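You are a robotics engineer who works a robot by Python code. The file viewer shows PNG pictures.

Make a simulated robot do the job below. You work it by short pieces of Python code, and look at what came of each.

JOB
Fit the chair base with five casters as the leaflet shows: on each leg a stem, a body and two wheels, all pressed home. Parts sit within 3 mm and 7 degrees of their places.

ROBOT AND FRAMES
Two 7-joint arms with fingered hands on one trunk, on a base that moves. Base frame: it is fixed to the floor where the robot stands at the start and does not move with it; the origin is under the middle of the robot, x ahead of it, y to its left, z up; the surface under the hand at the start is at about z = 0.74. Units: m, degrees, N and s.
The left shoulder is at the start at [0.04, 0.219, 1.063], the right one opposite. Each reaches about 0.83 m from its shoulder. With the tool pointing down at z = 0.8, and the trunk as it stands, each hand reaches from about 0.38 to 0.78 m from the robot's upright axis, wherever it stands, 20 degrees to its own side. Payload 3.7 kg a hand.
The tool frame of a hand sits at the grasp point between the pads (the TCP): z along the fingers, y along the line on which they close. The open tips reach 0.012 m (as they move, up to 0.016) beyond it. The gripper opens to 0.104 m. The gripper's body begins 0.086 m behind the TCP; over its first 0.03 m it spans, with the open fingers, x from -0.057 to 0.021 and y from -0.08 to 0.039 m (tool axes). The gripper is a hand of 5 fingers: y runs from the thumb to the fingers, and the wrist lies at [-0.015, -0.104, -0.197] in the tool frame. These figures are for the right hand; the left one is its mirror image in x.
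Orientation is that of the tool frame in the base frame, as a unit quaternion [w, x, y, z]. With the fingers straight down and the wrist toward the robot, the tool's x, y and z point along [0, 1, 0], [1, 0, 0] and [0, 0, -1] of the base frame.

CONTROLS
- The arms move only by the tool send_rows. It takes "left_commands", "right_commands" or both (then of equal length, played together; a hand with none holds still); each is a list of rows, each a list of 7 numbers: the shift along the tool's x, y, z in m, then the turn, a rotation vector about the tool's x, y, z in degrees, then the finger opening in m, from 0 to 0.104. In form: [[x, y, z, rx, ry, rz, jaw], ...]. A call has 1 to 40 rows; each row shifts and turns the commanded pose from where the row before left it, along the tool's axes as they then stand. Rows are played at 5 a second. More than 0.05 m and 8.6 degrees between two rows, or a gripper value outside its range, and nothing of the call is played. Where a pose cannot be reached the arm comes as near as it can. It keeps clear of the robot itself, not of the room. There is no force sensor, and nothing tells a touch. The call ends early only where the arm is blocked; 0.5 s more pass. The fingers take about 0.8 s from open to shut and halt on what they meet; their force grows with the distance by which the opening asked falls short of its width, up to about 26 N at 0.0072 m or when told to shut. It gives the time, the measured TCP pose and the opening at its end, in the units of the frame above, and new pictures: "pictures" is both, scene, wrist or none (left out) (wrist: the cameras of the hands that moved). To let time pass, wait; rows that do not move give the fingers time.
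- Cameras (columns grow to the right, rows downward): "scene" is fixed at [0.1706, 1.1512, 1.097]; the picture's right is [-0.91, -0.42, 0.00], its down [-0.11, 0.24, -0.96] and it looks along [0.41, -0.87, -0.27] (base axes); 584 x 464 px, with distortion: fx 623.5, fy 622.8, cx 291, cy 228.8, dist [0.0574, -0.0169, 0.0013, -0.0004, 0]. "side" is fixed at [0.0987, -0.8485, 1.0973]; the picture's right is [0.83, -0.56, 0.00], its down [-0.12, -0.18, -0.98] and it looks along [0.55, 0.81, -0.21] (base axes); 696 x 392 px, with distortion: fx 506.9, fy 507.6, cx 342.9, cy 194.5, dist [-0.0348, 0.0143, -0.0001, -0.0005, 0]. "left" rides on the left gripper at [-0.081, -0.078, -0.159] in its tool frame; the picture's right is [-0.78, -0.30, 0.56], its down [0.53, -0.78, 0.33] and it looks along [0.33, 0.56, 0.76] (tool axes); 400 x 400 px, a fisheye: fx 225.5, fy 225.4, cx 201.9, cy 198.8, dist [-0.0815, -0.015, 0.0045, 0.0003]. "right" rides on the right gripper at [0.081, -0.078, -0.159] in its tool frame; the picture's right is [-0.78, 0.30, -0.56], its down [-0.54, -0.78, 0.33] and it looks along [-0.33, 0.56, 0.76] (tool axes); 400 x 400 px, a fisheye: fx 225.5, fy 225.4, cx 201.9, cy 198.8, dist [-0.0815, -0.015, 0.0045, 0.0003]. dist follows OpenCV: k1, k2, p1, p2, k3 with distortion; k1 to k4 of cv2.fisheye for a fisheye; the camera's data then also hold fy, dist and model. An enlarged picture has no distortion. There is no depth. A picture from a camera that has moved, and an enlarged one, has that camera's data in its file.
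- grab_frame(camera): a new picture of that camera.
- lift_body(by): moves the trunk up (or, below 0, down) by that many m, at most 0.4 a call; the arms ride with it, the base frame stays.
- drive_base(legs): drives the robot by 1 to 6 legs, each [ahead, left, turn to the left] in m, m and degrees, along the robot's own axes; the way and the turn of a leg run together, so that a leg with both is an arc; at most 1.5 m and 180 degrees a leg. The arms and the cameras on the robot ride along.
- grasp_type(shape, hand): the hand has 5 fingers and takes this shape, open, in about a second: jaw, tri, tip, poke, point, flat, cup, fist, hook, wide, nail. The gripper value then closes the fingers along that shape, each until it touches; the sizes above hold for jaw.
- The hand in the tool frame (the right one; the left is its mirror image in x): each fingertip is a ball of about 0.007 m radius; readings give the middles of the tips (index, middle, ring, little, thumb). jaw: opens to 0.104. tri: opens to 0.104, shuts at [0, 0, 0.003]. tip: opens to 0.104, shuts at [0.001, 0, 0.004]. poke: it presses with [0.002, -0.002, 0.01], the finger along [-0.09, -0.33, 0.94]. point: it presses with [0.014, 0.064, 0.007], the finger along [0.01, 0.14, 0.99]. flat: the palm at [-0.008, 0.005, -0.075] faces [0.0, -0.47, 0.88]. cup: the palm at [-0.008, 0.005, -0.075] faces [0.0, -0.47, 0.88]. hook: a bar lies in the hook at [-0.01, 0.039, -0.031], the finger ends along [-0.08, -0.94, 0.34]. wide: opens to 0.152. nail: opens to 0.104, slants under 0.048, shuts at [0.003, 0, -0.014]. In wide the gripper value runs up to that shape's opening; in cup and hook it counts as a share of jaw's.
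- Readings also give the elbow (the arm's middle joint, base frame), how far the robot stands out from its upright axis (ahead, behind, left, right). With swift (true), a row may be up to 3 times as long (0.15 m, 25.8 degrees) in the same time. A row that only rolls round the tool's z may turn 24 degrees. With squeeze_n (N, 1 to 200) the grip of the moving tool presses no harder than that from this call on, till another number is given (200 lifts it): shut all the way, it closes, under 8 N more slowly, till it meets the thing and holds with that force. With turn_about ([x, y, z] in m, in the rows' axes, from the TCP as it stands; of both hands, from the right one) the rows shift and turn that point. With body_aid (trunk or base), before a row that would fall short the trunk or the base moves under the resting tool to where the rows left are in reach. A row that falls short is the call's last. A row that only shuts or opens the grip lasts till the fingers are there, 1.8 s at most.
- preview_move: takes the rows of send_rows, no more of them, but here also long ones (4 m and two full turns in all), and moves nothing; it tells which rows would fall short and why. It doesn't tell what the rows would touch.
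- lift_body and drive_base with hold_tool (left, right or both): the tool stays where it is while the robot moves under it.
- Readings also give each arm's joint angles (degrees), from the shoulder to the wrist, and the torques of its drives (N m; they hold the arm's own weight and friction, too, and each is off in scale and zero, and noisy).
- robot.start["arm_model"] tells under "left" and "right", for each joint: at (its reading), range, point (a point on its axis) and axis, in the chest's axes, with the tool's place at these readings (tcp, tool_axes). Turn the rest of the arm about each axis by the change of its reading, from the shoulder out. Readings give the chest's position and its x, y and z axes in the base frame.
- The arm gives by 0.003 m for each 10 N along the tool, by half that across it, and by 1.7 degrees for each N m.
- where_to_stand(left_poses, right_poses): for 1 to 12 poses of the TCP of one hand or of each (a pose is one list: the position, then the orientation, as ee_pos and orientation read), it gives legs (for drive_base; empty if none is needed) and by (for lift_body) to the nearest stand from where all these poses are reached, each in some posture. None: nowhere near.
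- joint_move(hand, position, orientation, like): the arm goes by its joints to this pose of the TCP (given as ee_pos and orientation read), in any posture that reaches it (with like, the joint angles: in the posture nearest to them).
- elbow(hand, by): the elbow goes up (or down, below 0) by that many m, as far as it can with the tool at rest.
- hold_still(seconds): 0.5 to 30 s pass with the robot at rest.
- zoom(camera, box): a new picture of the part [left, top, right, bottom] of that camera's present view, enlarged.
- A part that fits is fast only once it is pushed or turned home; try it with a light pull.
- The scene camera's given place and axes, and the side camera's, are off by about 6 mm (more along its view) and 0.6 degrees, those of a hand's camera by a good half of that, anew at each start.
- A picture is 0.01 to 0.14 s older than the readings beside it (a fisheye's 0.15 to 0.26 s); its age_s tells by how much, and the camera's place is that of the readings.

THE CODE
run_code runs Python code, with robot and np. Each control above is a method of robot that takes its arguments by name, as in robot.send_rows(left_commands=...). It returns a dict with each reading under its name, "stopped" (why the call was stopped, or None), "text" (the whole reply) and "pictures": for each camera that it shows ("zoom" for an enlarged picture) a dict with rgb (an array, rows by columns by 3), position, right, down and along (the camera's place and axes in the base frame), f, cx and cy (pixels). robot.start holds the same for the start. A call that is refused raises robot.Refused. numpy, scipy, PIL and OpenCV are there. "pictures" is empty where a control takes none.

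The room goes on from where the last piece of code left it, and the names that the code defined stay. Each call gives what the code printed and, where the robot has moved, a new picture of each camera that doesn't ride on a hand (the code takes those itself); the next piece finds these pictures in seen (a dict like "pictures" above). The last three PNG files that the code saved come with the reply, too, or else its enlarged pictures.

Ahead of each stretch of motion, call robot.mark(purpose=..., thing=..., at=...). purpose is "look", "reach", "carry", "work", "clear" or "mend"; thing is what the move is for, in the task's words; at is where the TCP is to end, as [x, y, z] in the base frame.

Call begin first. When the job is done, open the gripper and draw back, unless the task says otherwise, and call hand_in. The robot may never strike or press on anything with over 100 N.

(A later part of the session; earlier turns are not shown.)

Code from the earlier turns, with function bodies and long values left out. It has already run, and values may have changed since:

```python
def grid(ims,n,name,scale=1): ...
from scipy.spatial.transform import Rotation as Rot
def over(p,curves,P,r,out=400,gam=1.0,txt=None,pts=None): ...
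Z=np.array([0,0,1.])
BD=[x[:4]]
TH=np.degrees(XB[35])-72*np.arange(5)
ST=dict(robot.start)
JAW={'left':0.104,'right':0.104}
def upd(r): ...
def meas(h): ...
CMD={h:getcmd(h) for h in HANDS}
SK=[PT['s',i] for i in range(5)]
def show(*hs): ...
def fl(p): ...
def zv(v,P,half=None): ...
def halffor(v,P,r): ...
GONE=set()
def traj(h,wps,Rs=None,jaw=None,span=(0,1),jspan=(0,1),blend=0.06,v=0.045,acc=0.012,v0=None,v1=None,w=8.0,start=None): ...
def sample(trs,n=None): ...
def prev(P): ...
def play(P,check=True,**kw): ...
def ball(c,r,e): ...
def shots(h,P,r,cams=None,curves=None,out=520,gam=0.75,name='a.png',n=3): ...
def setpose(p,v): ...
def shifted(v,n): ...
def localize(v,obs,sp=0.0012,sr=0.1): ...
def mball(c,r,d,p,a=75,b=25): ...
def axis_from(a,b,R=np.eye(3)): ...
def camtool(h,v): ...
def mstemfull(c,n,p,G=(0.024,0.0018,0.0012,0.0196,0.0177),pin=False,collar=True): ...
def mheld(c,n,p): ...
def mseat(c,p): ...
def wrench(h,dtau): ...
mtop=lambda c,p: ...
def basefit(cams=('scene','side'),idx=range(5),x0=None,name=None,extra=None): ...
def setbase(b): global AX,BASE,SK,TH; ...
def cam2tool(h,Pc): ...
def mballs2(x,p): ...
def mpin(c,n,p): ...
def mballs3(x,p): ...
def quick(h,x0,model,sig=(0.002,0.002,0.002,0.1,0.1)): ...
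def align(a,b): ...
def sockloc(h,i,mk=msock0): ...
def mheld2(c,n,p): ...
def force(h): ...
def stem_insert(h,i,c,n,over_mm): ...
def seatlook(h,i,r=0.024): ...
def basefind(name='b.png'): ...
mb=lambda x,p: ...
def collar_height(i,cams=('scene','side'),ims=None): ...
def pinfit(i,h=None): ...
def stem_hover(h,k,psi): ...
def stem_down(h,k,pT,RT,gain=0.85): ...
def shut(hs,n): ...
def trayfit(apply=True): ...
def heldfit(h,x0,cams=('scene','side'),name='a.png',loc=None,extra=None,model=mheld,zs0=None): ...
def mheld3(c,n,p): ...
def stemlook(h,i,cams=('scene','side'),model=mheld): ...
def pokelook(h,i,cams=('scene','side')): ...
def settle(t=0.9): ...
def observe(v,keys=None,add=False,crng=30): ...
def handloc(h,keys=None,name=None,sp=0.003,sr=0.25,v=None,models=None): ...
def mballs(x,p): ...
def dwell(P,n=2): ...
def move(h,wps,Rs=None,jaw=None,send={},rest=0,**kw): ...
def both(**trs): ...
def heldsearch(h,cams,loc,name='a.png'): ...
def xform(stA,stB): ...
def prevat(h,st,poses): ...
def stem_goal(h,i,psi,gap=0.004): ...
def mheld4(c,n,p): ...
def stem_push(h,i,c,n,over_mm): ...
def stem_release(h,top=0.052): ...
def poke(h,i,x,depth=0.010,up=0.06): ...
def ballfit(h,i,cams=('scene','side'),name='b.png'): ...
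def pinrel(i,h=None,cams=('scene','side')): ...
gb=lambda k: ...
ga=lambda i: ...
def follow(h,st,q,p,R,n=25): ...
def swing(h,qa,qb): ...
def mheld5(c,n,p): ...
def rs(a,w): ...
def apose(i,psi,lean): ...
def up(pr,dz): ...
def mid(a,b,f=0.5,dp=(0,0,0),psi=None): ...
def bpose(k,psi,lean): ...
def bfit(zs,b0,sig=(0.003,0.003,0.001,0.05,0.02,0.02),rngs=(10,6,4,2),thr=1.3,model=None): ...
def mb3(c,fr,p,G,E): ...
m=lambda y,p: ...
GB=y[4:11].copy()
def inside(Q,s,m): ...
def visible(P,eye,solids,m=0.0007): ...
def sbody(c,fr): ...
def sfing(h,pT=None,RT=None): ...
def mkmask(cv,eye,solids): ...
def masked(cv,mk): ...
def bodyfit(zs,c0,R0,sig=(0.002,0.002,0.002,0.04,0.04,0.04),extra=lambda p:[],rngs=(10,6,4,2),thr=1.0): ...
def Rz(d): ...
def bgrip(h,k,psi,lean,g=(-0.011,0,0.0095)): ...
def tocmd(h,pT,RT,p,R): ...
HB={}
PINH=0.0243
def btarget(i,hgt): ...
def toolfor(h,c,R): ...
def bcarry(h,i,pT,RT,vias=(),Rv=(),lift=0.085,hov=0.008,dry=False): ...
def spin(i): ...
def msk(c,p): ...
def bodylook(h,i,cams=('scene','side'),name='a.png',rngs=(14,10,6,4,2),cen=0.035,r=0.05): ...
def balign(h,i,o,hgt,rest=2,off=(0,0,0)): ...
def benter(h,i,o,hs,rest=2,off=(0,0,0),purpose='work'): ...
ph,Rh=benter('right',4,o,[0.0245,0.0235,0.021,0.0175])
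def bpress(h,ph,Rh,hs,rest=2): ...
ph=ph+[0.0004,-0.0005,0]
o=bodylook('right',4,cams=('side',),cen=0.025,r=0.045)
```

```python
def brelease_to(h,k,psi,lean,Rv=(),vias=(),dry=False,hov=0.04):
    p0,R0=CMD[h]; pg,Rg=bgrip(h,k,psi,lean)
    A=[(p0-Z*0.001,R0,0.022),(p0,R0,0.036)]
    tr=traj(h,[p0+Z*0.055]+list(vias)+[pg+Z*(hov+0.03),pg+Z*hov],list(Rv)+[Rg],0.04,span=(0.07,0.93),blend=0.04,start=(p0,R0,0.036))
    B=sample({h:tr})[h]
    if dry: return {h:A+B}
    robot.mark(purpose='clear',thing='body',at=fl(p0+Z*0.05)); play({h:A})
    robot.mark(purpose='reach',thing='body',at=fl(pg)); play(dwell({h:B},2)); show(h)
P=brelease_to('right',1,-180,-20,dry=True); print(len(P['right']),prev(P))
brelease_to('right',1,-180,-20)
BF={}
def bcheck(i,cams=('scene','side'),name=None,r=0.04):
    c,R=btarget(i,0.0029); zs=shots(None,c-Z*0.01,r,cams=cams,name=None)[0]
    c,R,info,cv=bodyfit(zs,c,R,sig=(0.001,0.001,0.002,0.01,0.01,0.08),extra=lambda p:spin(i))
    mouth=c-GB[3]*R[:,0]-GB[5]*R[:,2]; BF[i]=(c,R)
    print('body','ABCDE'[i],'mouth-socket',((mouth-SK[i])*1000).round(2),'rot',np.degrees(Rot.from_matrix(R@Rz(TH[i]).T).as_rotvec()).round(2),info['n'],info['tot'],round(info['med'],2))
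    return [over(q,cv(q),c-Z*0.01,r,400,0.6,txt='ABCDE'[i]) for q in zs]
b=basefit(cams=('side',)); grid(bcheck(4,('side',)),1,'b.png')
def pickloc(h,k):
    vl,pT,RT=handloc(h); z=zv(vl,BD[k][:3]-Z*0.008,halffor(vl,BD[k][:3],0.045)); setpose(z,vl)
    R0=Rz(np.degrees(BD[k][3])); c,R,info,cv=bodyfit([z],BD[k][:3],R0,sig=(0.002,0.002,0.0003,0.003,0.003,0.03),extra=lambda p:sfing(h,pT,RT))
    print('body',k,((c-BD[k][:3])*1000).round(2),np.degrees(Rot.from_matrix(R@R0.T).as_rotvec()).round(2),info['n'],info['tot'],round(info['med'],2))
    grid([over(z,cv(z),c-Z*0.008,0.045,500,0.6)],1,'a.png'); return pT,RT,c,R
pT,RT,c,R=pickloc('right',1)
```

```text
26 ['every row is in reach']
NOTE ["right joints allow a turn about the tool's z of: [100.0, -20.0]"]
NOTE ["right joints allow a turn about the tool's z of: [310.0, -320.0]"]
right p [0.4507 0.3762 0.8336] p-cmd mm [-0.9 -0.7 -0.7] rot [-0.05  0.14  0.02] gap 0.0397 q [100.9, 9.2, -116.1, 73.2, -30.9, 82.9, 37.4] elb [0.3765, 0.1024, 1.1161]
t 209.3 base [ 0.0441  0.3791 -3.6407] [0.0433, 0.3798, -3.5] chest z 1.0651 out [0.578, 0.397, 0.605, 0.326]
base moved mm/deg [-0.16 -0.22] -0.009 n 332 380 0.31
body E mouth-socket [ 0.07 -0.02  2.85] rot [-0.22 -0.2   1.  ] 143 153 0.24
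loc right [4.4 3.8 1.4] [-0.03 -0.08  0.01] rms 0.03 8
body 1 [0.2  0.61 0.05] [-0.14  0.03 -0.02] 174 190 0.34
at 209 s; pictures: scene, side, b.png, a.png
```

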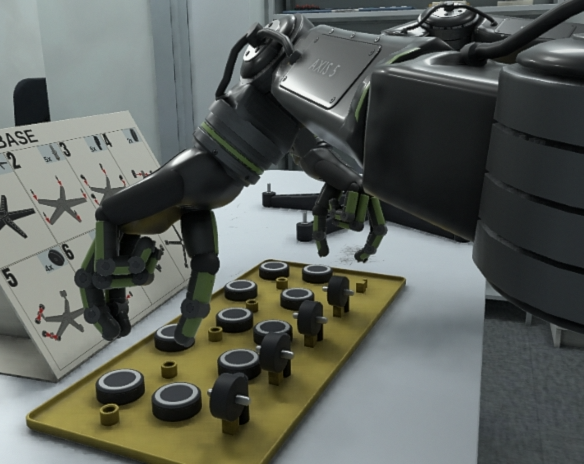

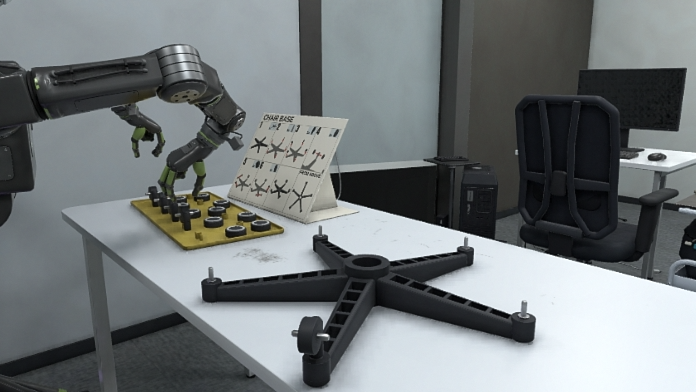

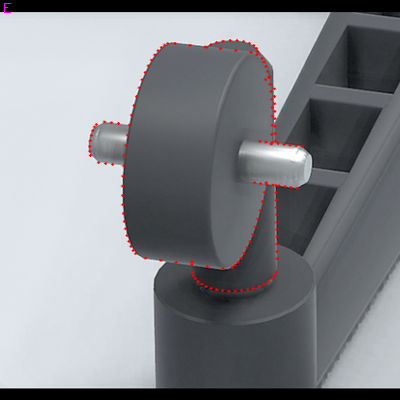

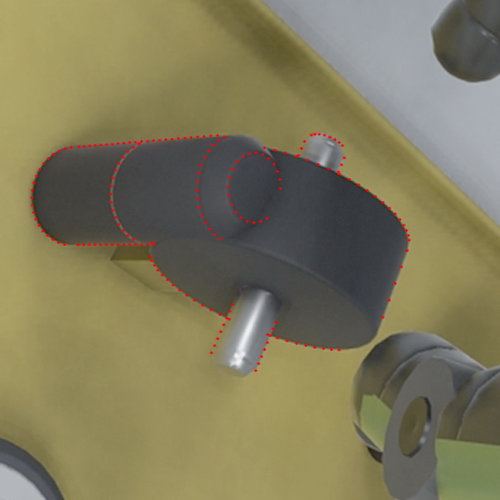

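```python
upd(robot.hold_still(seconds=0.5)); show('right'); pT,RT,c,R=pickloc('right',1)
```

```text
right p [0.4509 0.3762 0.8337] p-cmd mm [-0.7 -0.7 -0.6] rot [-0.05  0.14  0.02] gap 0.0397 q [100.9, 9.2, -116.1, 73.1, -30.9, 82.9, 37.4] elb [0.3808, 0.1079, 1.1179]
t 209.8 base [ 0.0442  0.3791 -3.6407] [0.0433, 0.3798, -3.5] chest z 1.0651 out [0.578, 0.397, 0.605, 0.326]
loc right [3.4 1.5 1.3] [-0.02 -0.08 -0.  ] rms 0.03 8
body 1 [ 0.18  0.57 -0.03] [-0.11  0.07 -0.02] 171 188 0.34
at 210 s; pictures: scene, side, a.png
```

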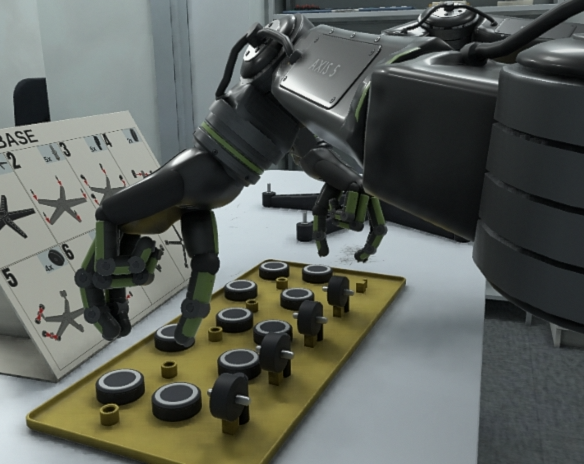

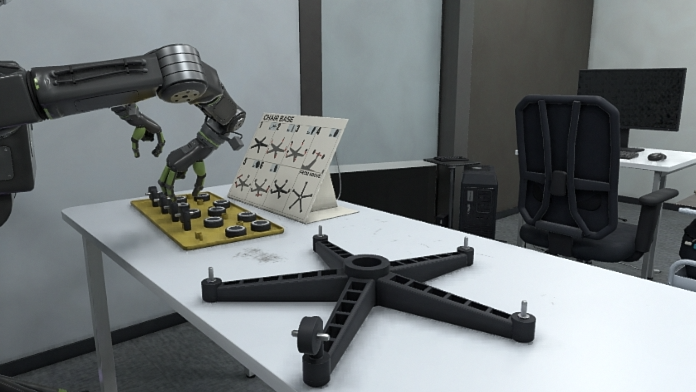

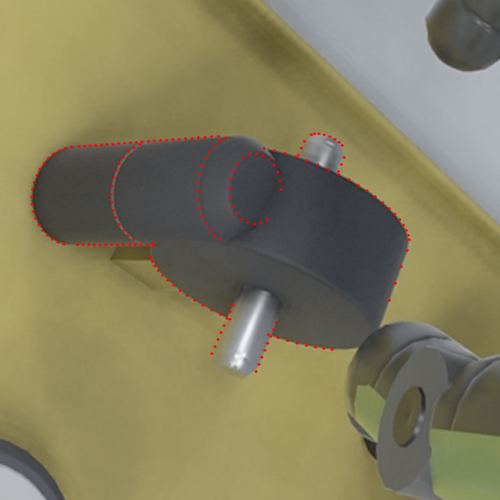

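```python
def bpick(h,k,psi,lean,pT,RT,c,R,cams=('scene','side')):
    BD[k][:3]=c; BD[k][3]=np.arctan2(R[1,0],R[0,0])
    pg,Rg=tocmd(h,pT,RT,*bgrip(h,k,psi,lean)); robot.mark(purpose='reach',thing='body',at=fl(pg))
    move(h,[pg+Z*0.02,pg],Rg,0.034,span=(0,0.5),blend=0.012,acc=0.008,rest=0); shut([h],26); show(h); GONE.add(('b',k))
    return bheld(h,k,cams)
def bheld(h,k,cams):
    vl,pT,RT=handloc(h); zs,ims=shots(h,BD[k][:3]-Z*0.006,0.042,cams=(h,)+tuple(cams),name=None); setpose(zs[0],vl); R0=Rz(np.degrees(BD[k][3]))
    cB,RB,info,cv=bodyfit(zs,BD[k][:3],R0,sig=(0.002,0.002,0.0005,0.03,0.03,0.03),extra=lambda p:sfing(h,pT,RT))
    HB[h]=(RT.T@(cB-pT),RT.T@RB)
    print('held',((cB-BD[k][:3])*1000).round(2),np.degrees(Rot.from_matrix(RB@R0.T).as_rotvec()).round(2),info['n'],info['tot'],round(info['med'],2),'in hand',(HB[h][0]*1000).round(1),ST[h+'_fingertips'])
    grid([over(q,cv(q),cB-Z*0.006,0.042,520,0.6) for q in zs],3,'b.png'); return pT,RT
pT,RT=bpick('right',1,-180,-20,pT,RT,c,R)
def bcarry(h,i,pT,RT,vias=(),Rv=(),lift=0.085,hov=0.006,dry=False,pre=((0,0.0006,-0.0015),(3.0,0,0.5))):
    hc,hR=HB[h]; keep=HB[h]; HB[h]=(hc+np.array(pre[0]),Rot.from_rotvec(pre[1],degrees=True).as_matrix()@hR)
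    ph,Rh=tocmd(h,pT,RT,*toolfor(h,*btarget(i,PINH+hov))); p0=CMD[h][0]
    P=dwell(sample({h:traj(h,[p0+Z*lift]+list(vias)+[ph+Z*0.028,ph],list(Rv)+[Rh],span=(0.08,0.93),blend=0.045)}),4)
    if dry: HB[h]=keep; return P
    robot.mark(purpose='carry',thing='body',at=fl(ph)); play(P); show(h)
P=bcarry('right',0,pT,RT,dry=True); print(len(P['right']),prev(P))
```

```text
NOTE ["right joints allow a turn about the tool's z of: [270.0, -310.0]"]
NOTE ["right joints allow a turn about the tool's z of: [270.0, -310.0]"]
right p [0.4532 0.378  0.7943] p-cmd mm [ 0.4  0.4 -0.7] rot [-0.16  0.   -0.17] gap 0.0135 q [96.6, 8.2, -117.4, 71.2, -33.2, 80.1, 35.6] elb [0.382, 0.1117, 1.0929]
t 212.3 base [ 0.0442  0.3791 -3.6407] [0.0433, 0.3798, -3.5] chest z 1.065 out [0.579, 0.397, 0.605, 0.321]
loc right [3.1 2.1 2.1] [ 0.09 -0.08 -0.04] rms 0.02 8
held [ 0.71 -0.11  0.06] [-0.54  2.12  1.85] 368 413 0.42 in hand [-7.1 -0.3 12.9] [[0.0073, 0.0125, 0.0034], [-0.0092, 0.014, 0.0035], [-0.0251, -0.008, -0.0571], [-0.0358, -0.0082, -0.0631], [0.0004, -0.0144, 0.0029]]
19 ['every row is in reach']
at 212 s; pictures: scene, side, b.png
```

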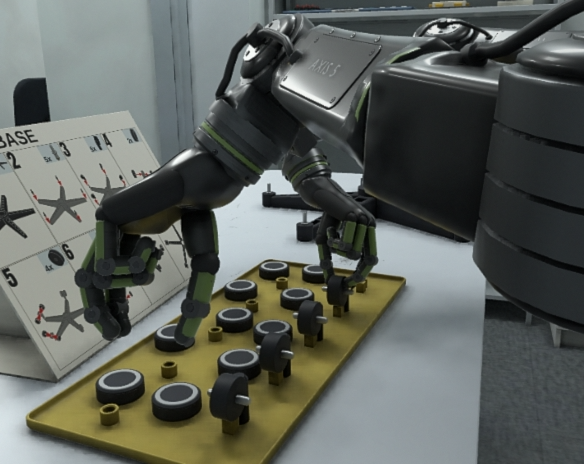

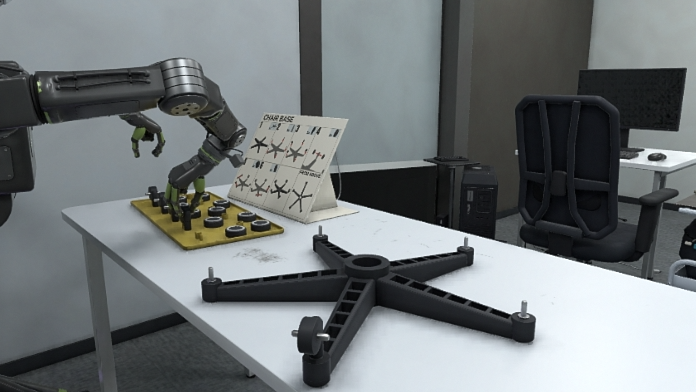

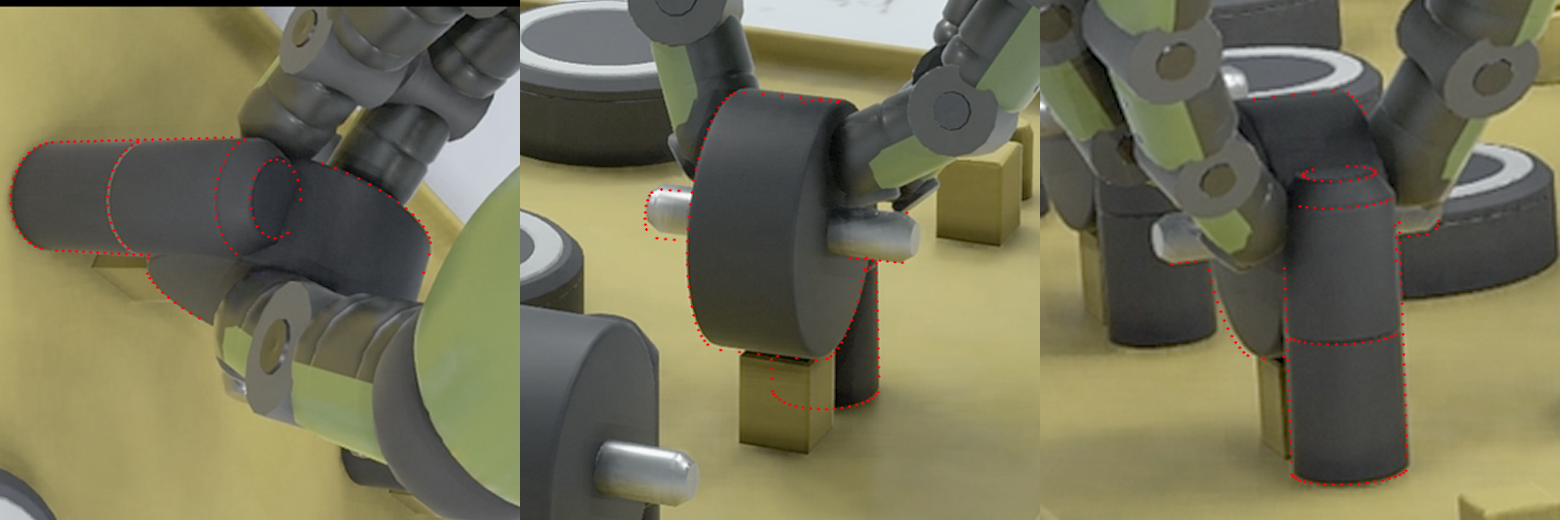

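```python
bcarry('right',0,pT,RT,pre=((0,0.0004,-0.001),(2.0,0,0)))
o=bodylook('right',0,cams=('side',))
```

```text
NOTE ["right joints allow a turn about the tool's z of: [210.0, -120.0]"]
right p [ 0.3531 -0.0544  0.853 ] p-cmd mm [-1.2  0.7 -0.6] rot [ 0.   -0.28 -0.02] gap 0.0118 q [119.2, 61.2, -132.7, 101.4, -80.5, 112.5, -34.0] elb [0.2028, -0.1202, 1.1352]
t 217.0 base [ 0.0427  0.3778 -3.6407] [0.0433, 0.3798, -3.5] chest z 1.0652 out [0.498, 0.397, 0.603, 0.566]
socket in hand cam [ 0.6 -1.5 -0.5] 109 118 0.22
mouth-socket mm [-2.72 -1.6  31.29] rot [ 0.06  0.36 -0.86] n 227 251 0.33 | in-hand change [ 0.6 -0.7 -1.7] [ 0.2 -0.3  0.9]
at 217 s; pictures: scene, side, a.png
```

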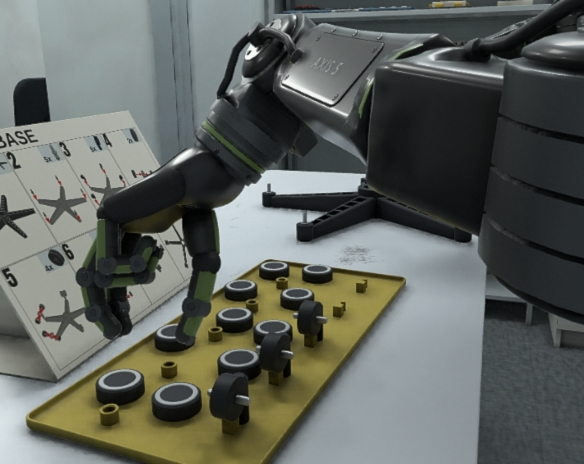

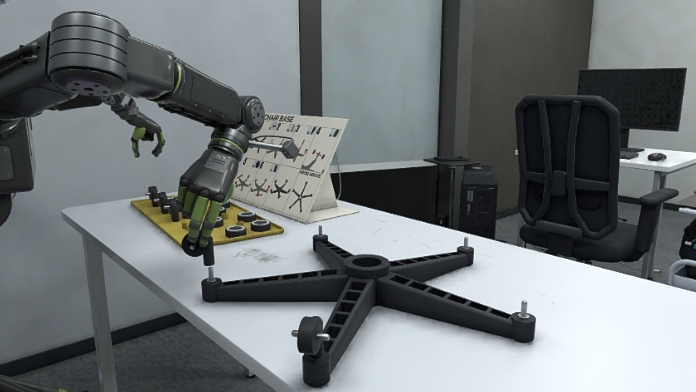

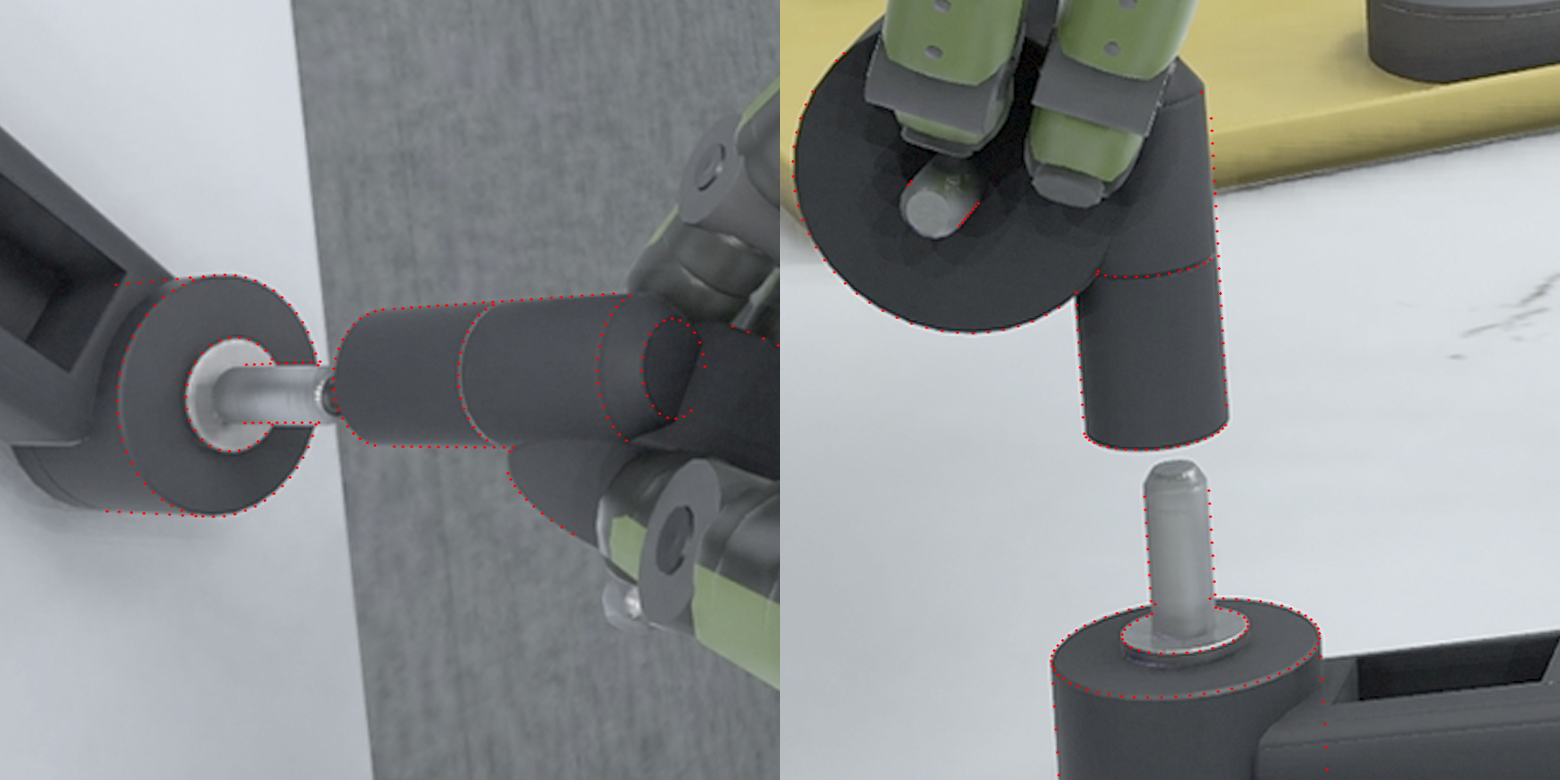

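```python
def tocmd(h,pT,RT,p,R,k=0.3): 
    pm=meas(h)[0]; return pm+k*(CMD[h][0]-pm)+p-pT,R@RT.T@CMD[h][1]
balign('right',0,o,PINH+0.0012)
o=bodylook('right',0,cams=('side',),cen=0.03,r=0.045)
```

```text
NOTE ["right joints allow a turn about the tool's z of: [220.0, -120.0]"]
right p [ 0.3556 -0.0542  0.8473] p-cmd mm [-0.2 -1.1 -0. ] rot [-0.03  0.18 -0.23] gap 0.0118 q [118.2, 60.6, -132.7, 101.3, -81.1, 111.5, -34.3] elb [0.2083, -0.119, 1.1366]
t 218.1 base [ 0.0427  0.3778 -3.6407] [0.0433, 0.3798, -3.5] chest z 1.0652 out [0.499, 0.397, 0.603, 0.564]
socket in hand cam [ 1.  -3.1 -0.5] 95 105 0.25
mouth-socket mm [-0.24  0.96 24.5 ] rot [0.02 0.05 0.03] n 228 255 0.34 | in-hand change [-0.4  0.5  1.3] [ 0.1  0.3 -0. ]
at 218 s; pictures: scene, side, a.png
```

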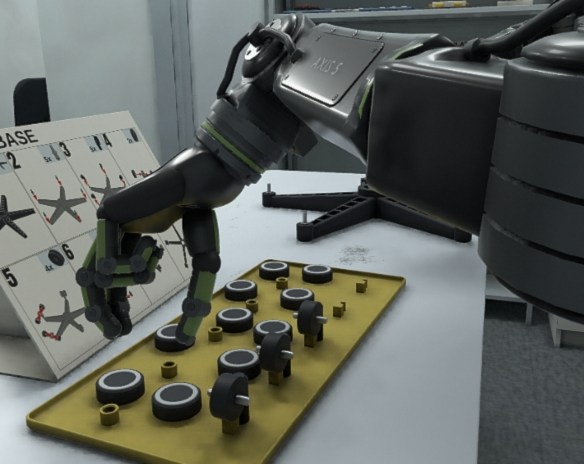

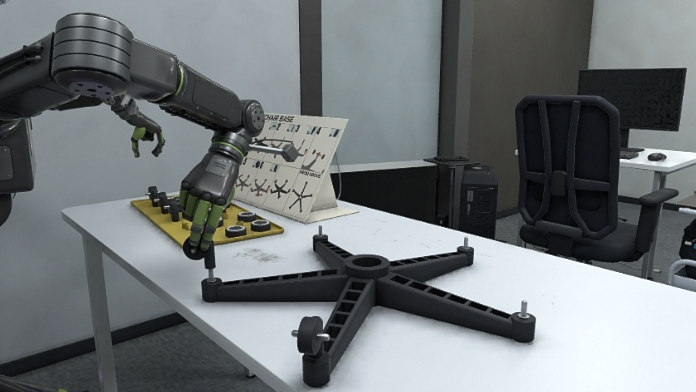

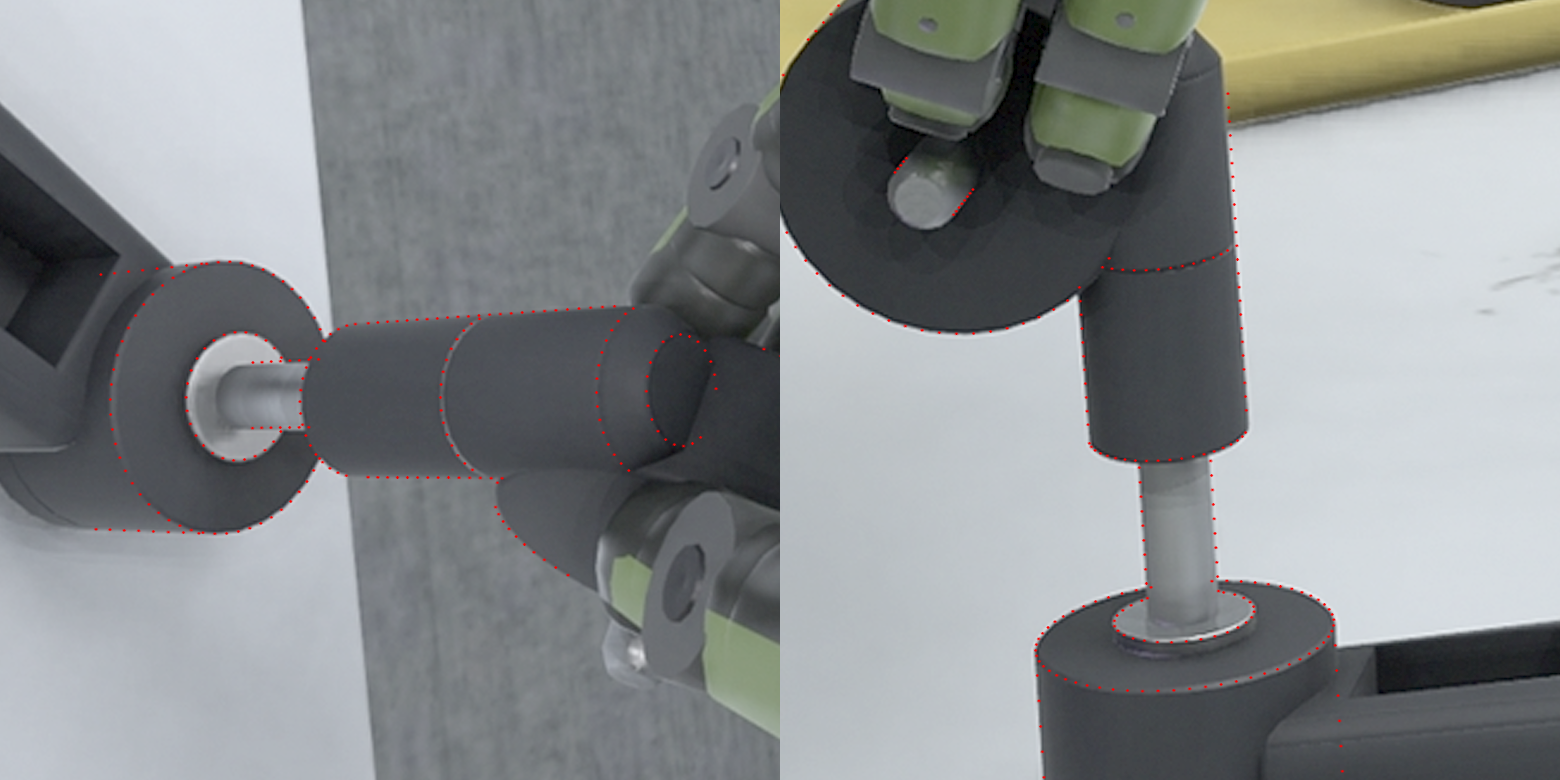

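```python
def bseat(h,i,o,cams,deep=-0.009):
    ph,Rh=benter(h,i,o,[0.0235,0.021,0.017],rest=0)
    lag=meas(h)[0][2]-CMD[h][0][2]
    if lag>0.0025: print('caught?',lag); return ph,Rh,bodylook(h,i,cams=cams,cen=0.03,r=0.045)
    bpress(h,ph,Rh,[0.012,0.007,0.003,-0.001,-0.005,deep],1)
    return ph,Rh,bodylook(h,i,cams=cams,cen=0.025,r=0.045)
ph,Rh,o=bseat('right',0,o,('side',))
```

```text
NOTE ["right joints allow a turn about the tool's z of: [220.0, -120.0]"]
right p [ 0.356  -0.055   0.8397] p-cmd mm [ 0.1 -0.2 -0.1] rot [-0.02  0.23 -0.2 ] gap 0.0118 q [117.1, 60.5, -132.8, 100.9, -81.6, 110.6, -34.4] elb [0.2102, -0.1189, 1.1327]
t 219.1 base [ 0.0427  0.3779 -3.6407] [0.0433, 0.3798, -3.5] chest z 1.0652 out [0.5, 0.397, 0.603, 0.564]
force [-0.   0.6  2. ]
NOTE ["right joints allow a turn about the tool's z of: [220.0, -120.0]"]
right p [ 0.3558 -0.0529  0.8241] p-cmd mm [-0.1  1.9 10.3] rot [-0.42 -0.01 -0.06] gap 0.0123 q [114.4, 60.0, -132.8, 100.3, -82.8, 108.3, -34.0] elb [0.2134, -0.1176, 1.1243]
t 220.6 base [ 0.0424  0.3801 -3.6521] [0.0432, 0.3798, -3.6] chest z 1.0662 out [0.499, 0.398, 0.605, 0.56]
force [-2.9 -0.9 27.2] [[0.0073, 0.0125, 0.0034], [-0.0085, 0.0132, 0.0033], [-0.025, -0.0043, -0.0658], [-0.0371, -0.0057, -0.0697], [-0.0009, -0.0122, 0.0019]]
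socket in hand cam [ 1.  -2.8 -0.6] 60 75 0.1
mouth-socket mm [-0.39  0.36  2.9 ] rot [-0.7   0.18  0.29] n 243 256 0.36 | in-hand change [-0.8 -0.1 -1.6] [-0.5 -0.1 -0.2]
at 221 s; pictures: scene, side, a.png
```

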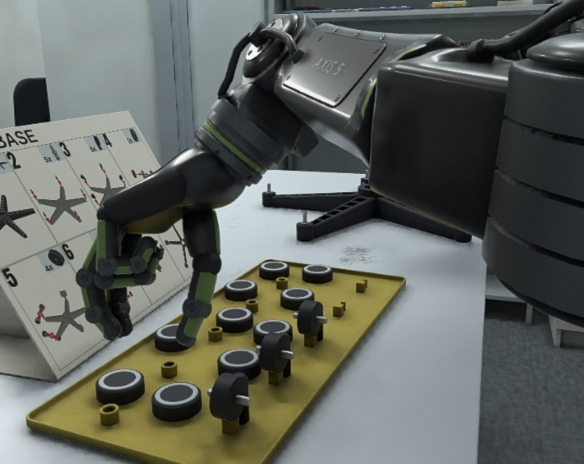

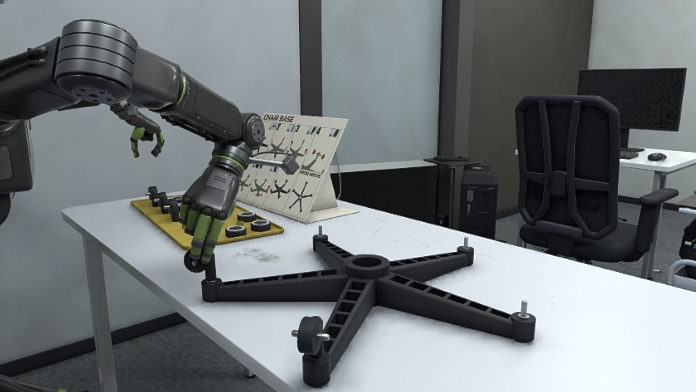

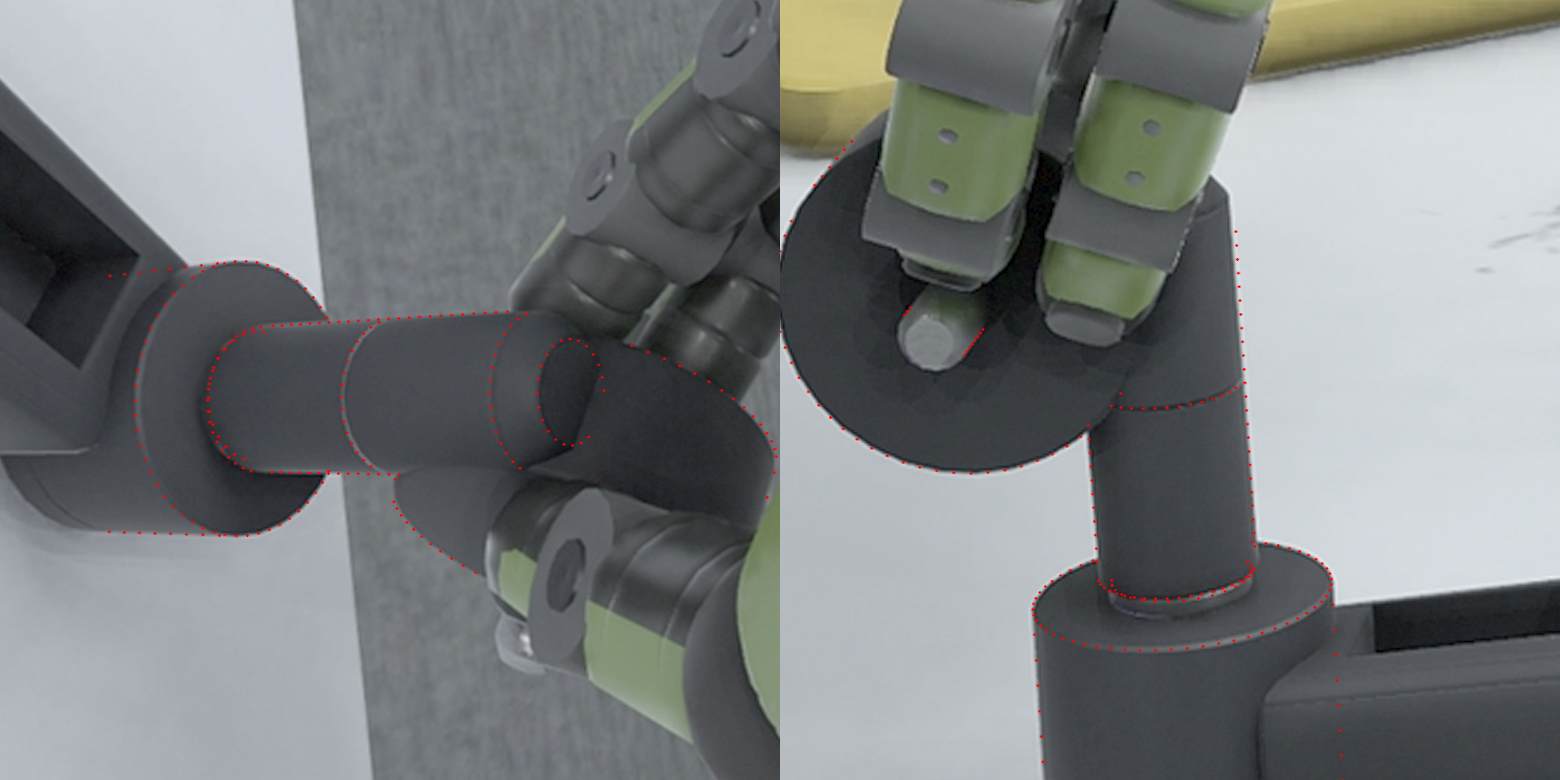

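```python
bpress('right',ph,Rh,[-0.003,0.002,0.0042],1)
HB['right']=o['HB']; o=bodylook('right',0,cams=('side',),cen=0.025,r=0.045,name='c.png')
def brelease_to(h,k,psi,lean,Rv=(),vias=(),dry=False,hov=0.04):
    p0,R0=CMD[h]; pg,Rg=bgrip(h,k,psi,lean)
    A=[(p0-Z*0.001,R0,0.022),(p0,R0,0.036)]
    tr=traj(h,[p0+Z*0.055]+list(vias)+[pg+Z*(hov+0.03),pg+Z*hov],list(Rv)+[Rg],0.04,span=(0.07,0.93),blend=0.04,start=(p0,R0,0.036))
    B=sample({h:tr})[h]
    if dry: return {h:A+B}
    robot.mark(purpose='clear',thing='body',at=fl(p0+Z*0.05)); play({h:A})
    robot.mark(purpose='reach',thing='body',at=fl(pg)); play(dwell({h:B},4)); show(h)
P=brelease_to('right',2,0,20,dry=True); print(len(P['right']),prev(P))
```

```text
NOTE ["right joints allow a turn about the tool's z of: [220.0, -120.0]"]
right p [ 0.3546 -0.0548  0.8262] p-cmd mm [-1.3  0.  -0.8] rot [ 0.05 -0.03 -0.13] gap 0.0118 q [114.9, 60.4, -132.5, 100.8, -82.5, 108.9, -33.9] elb [0.2075, -0.1177, 1.122]
t 221.5 base [ 0.0441  0.3786 -3.6292] [0.0433, 0.3798, -3.5] chest z 1.0644 out [0.499, 0.397, 0.603, 0.564]
force [-1.3 -0.7  0.7] [[0.0073, 0.0125, 0.0034], [-0.0098, 0.0139, 0.0035], [-0.025, -0.0043, -0.0658], [-0.0371, -0.0057, -0.0697], [-0.0003, -0.0122, 0.0021]]
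socket in hand cam [ 0.4 -3.3  0.4] 65 81 0.19
mouth-socket mm [-0.11  0.24  3.01] rot [-0.05  0.75  0.68] n 236 253 0.38 | in-hand change [ 0.9 -0.1  0.5] [-0.3 -0.6 -0.2]
23 ['every row is in reach']
at 222 s; pictures: scene, side, c.png
```

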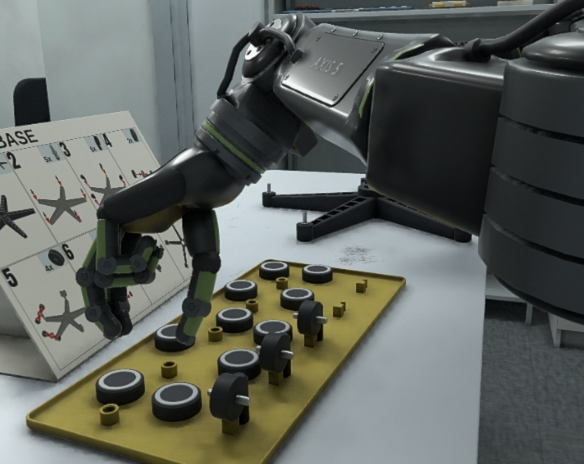

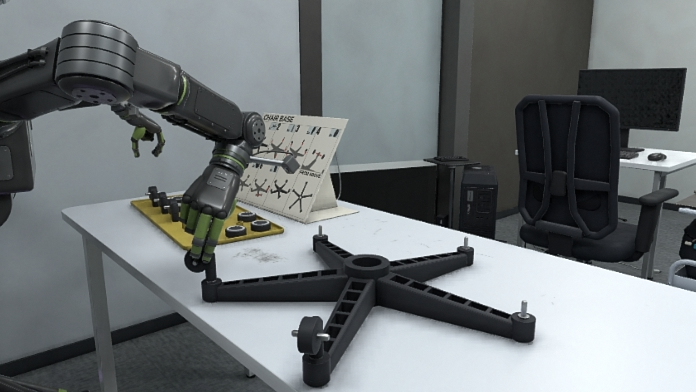

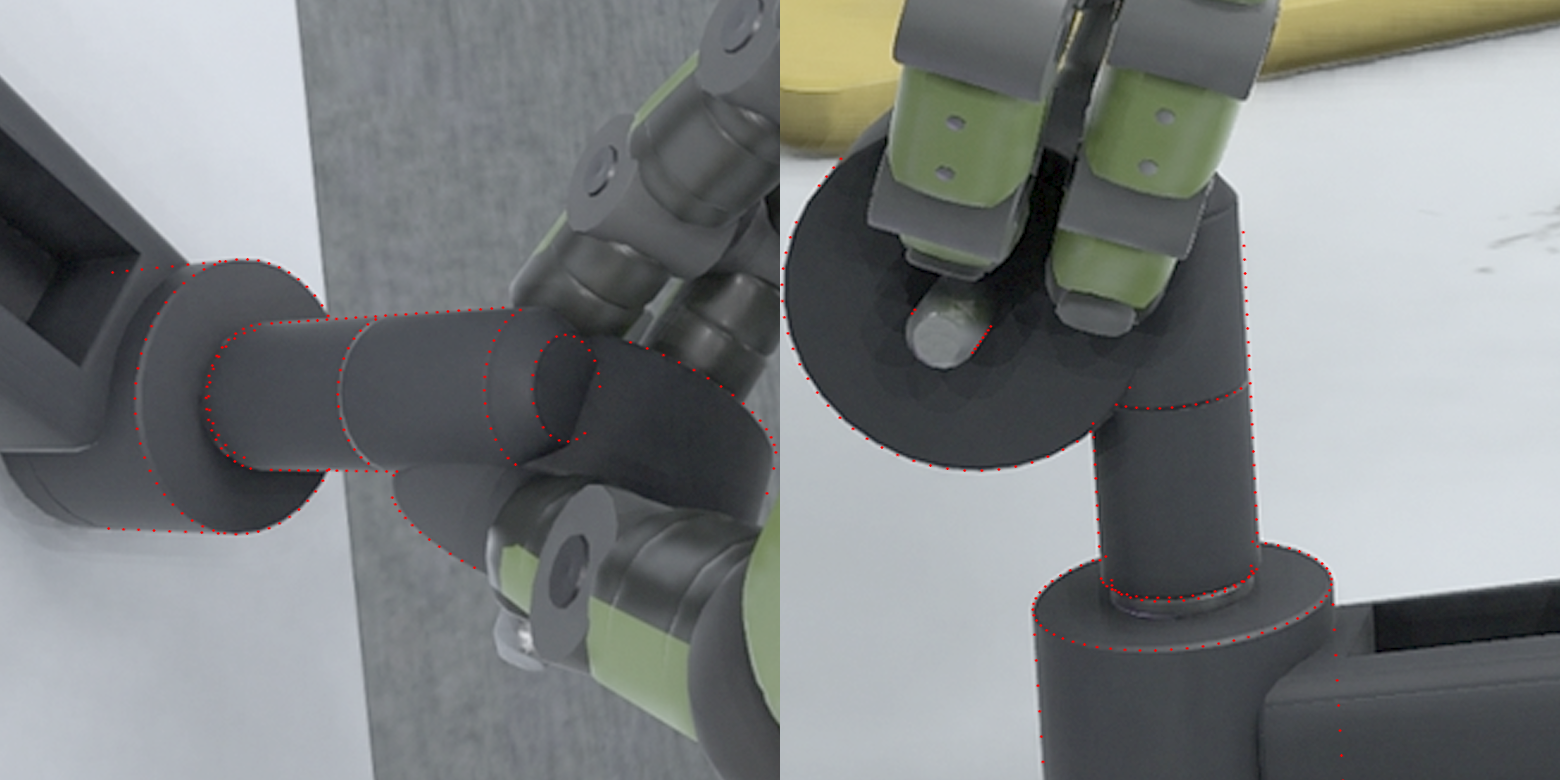

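```python
bpress('right',ph,Rh,[0.006],1)
HB['right']=o['HB']; o=bodylook('right',0,cams=('side',),cen=0.025,r=0.045,name='c.png')
if o['mouth'][2]-SK[0][2]<0.0036:
    brelease_to('right',2,0,20)
    b=basefit(cams=('side',)); grid(bcheck(0,('side',)),1,'b.png')
    pT,RT,c,R=pickloc('right',2)
```

```text
NOTE ["right joints allow a turn about the tool's z of: [220.0, -120.0]"]
right p [ 0.3567 -0.0554  0.8262] p-cmd mm [ 0.8 -0.6 -2.6] rot [ 0.22  0.16 -0.13] gap 0.0111 q [115.1, 60.5, -132.5, 100.8, -82.5, 109.0, -34.0] elb [0.2121, -0.1185, 1.1259]
t 222.0 base [ 0.0453  0.3768 -3.6349] [0.0433, 0.3798, -3.5] chest z 1.0648 out [0.5, 0.397, 0.603, 0.565]
force [-0.3 -0.6 -6.7] [[0.0094, 0.0128, 0.0034], [-0.0098, 0.0139, 0.0035], [-0.025, -0.0043, -0.0658], [-0.0371, -0.0057, -0.0697], [0.0015, -0.0125, 0.002]]
socket in hand cam [ 0.5 -3.5  0.2] 63 79 0.18
mouth-socket mm [0.05 0.12 3.07] rot [-0.01  0.97  0.84] n 239 253 0.37 | in-hand change [0.3 0.1 0.5] [-0.2 -0.1 -0.1]
NOTE ["right joints allow a turn about the tool's z of: [220.0, -120.0]"]
NOTE ["right joints allow a turn about the tool's z of: [350.0, -160.0]"]
right p [0.4514 0.4786 0.8336] p-cmd mm [-0.  -0.6 -1.5] rot [-0.13 -0.26 -0.1 ] gap 0.04 q [103.1, 5.5, -111.7, 113.9, -131.7, 63.7, -52.1] elb [0.3766, 0.1266, 1.1307]
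t 229.5 base [ 0.0438  0.3799 -3.6407] [0.0433, 0.3798, -3.5] chest z 1.0666 out [0.465, 0.397, 0.606, 0.3]
base moved mm/deg [-0.16 -0.22] -0.01 n 323 380 0.3
body A mouth-socket [0.3  0.85 2.82] rot [ 0.76  0.86 -0.94] 166 173 0.28
loc right [1.3 1.1 1.2] [-0.07  0.02 -0.08] rms 0.01 4
body 2 [0.24 0.62 0.04] [-0.01  0.05 -0.01] 96 99 0.31
at 230 s; pictures: scene, side, c.png, b.png, a.png
```

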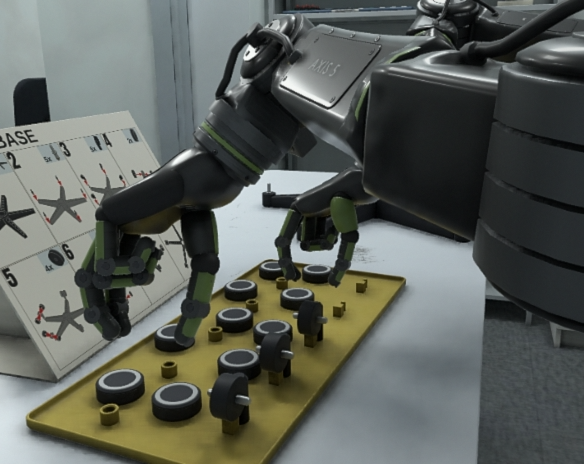

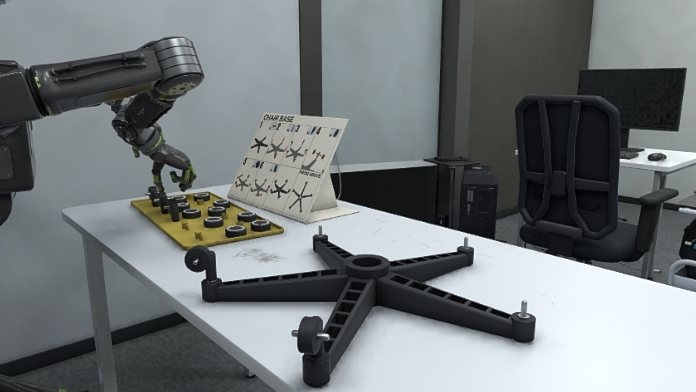

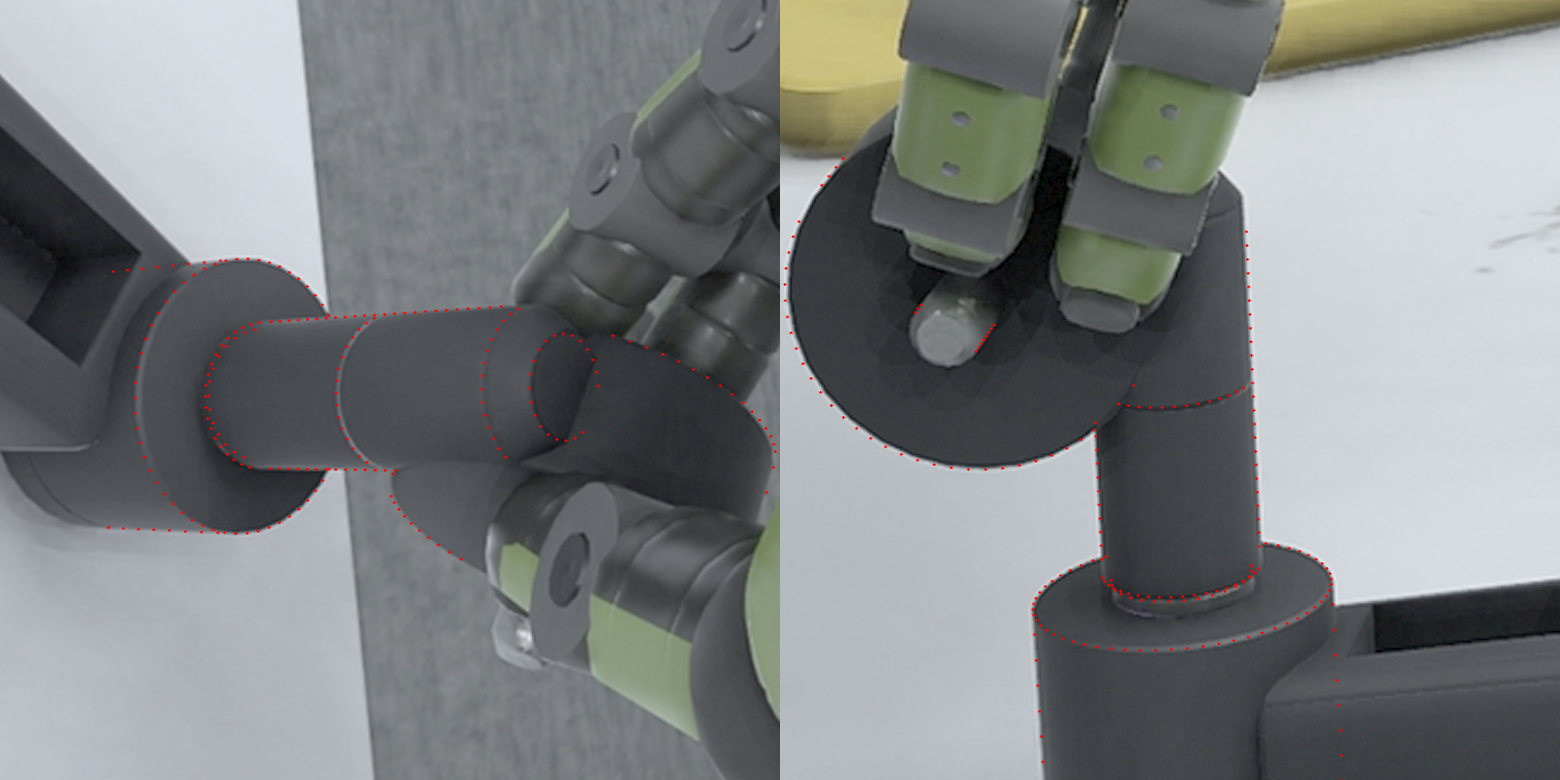

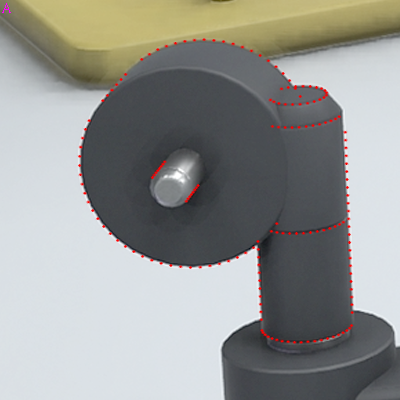

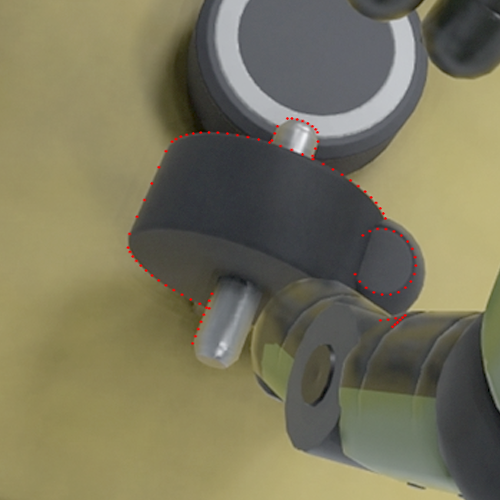

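```python
pT,RT=bpick('right',2,0,20,pT,RT,c,R,cams=('scene',))
P=bcarry('right',1,pT,RT,dry=True); print(len(P['right']),prev(P))
```

```text
NOTE ["right joints allow a turn about the tool's z of: [280.0, -150.0]"]
NOTE ["right joints allow a turn about the tool's z of: [280.0, -150.0]"]
right p [0.4524 0.4763 0.7926] p-cmd mm [ 0.9 -0.  -1.7] rot [-0.08 -0.09 -0.17] gap 0.0129 q [98.1, 5.0, -115.1, 112.3, -138.1, 62.7, -50.0] elb [0.3833, 0.1279, 1.1032]
t 231.9 base [ 0.0439  0.3799 -3.6407] [0.0433, 0.3798, -3.5] chest z 1.0666 out [0.456, 0.397, 0.606, 0.298]
loc right [-0.2  0.4  1.8] [-0.01 -0.01 -0.06] rms 0.02 4
held [-2.49 -0.42  0.17] [-0.32 -0.8   4.24] 181 201 0.34 in hand [ 6.4 -3.1 13.2] [[0.0092, 0.0114, 0.004], [-0.0094, 0.0122, 0.0042], [-0.0247, -0.007, -0.0566], [-0.036, -0.008, -0.0629], [-0.0002, -0.0163, 0.0035]]
19 ['every row is in reach']
at 232 s; pictures: scene, side, b.png
```

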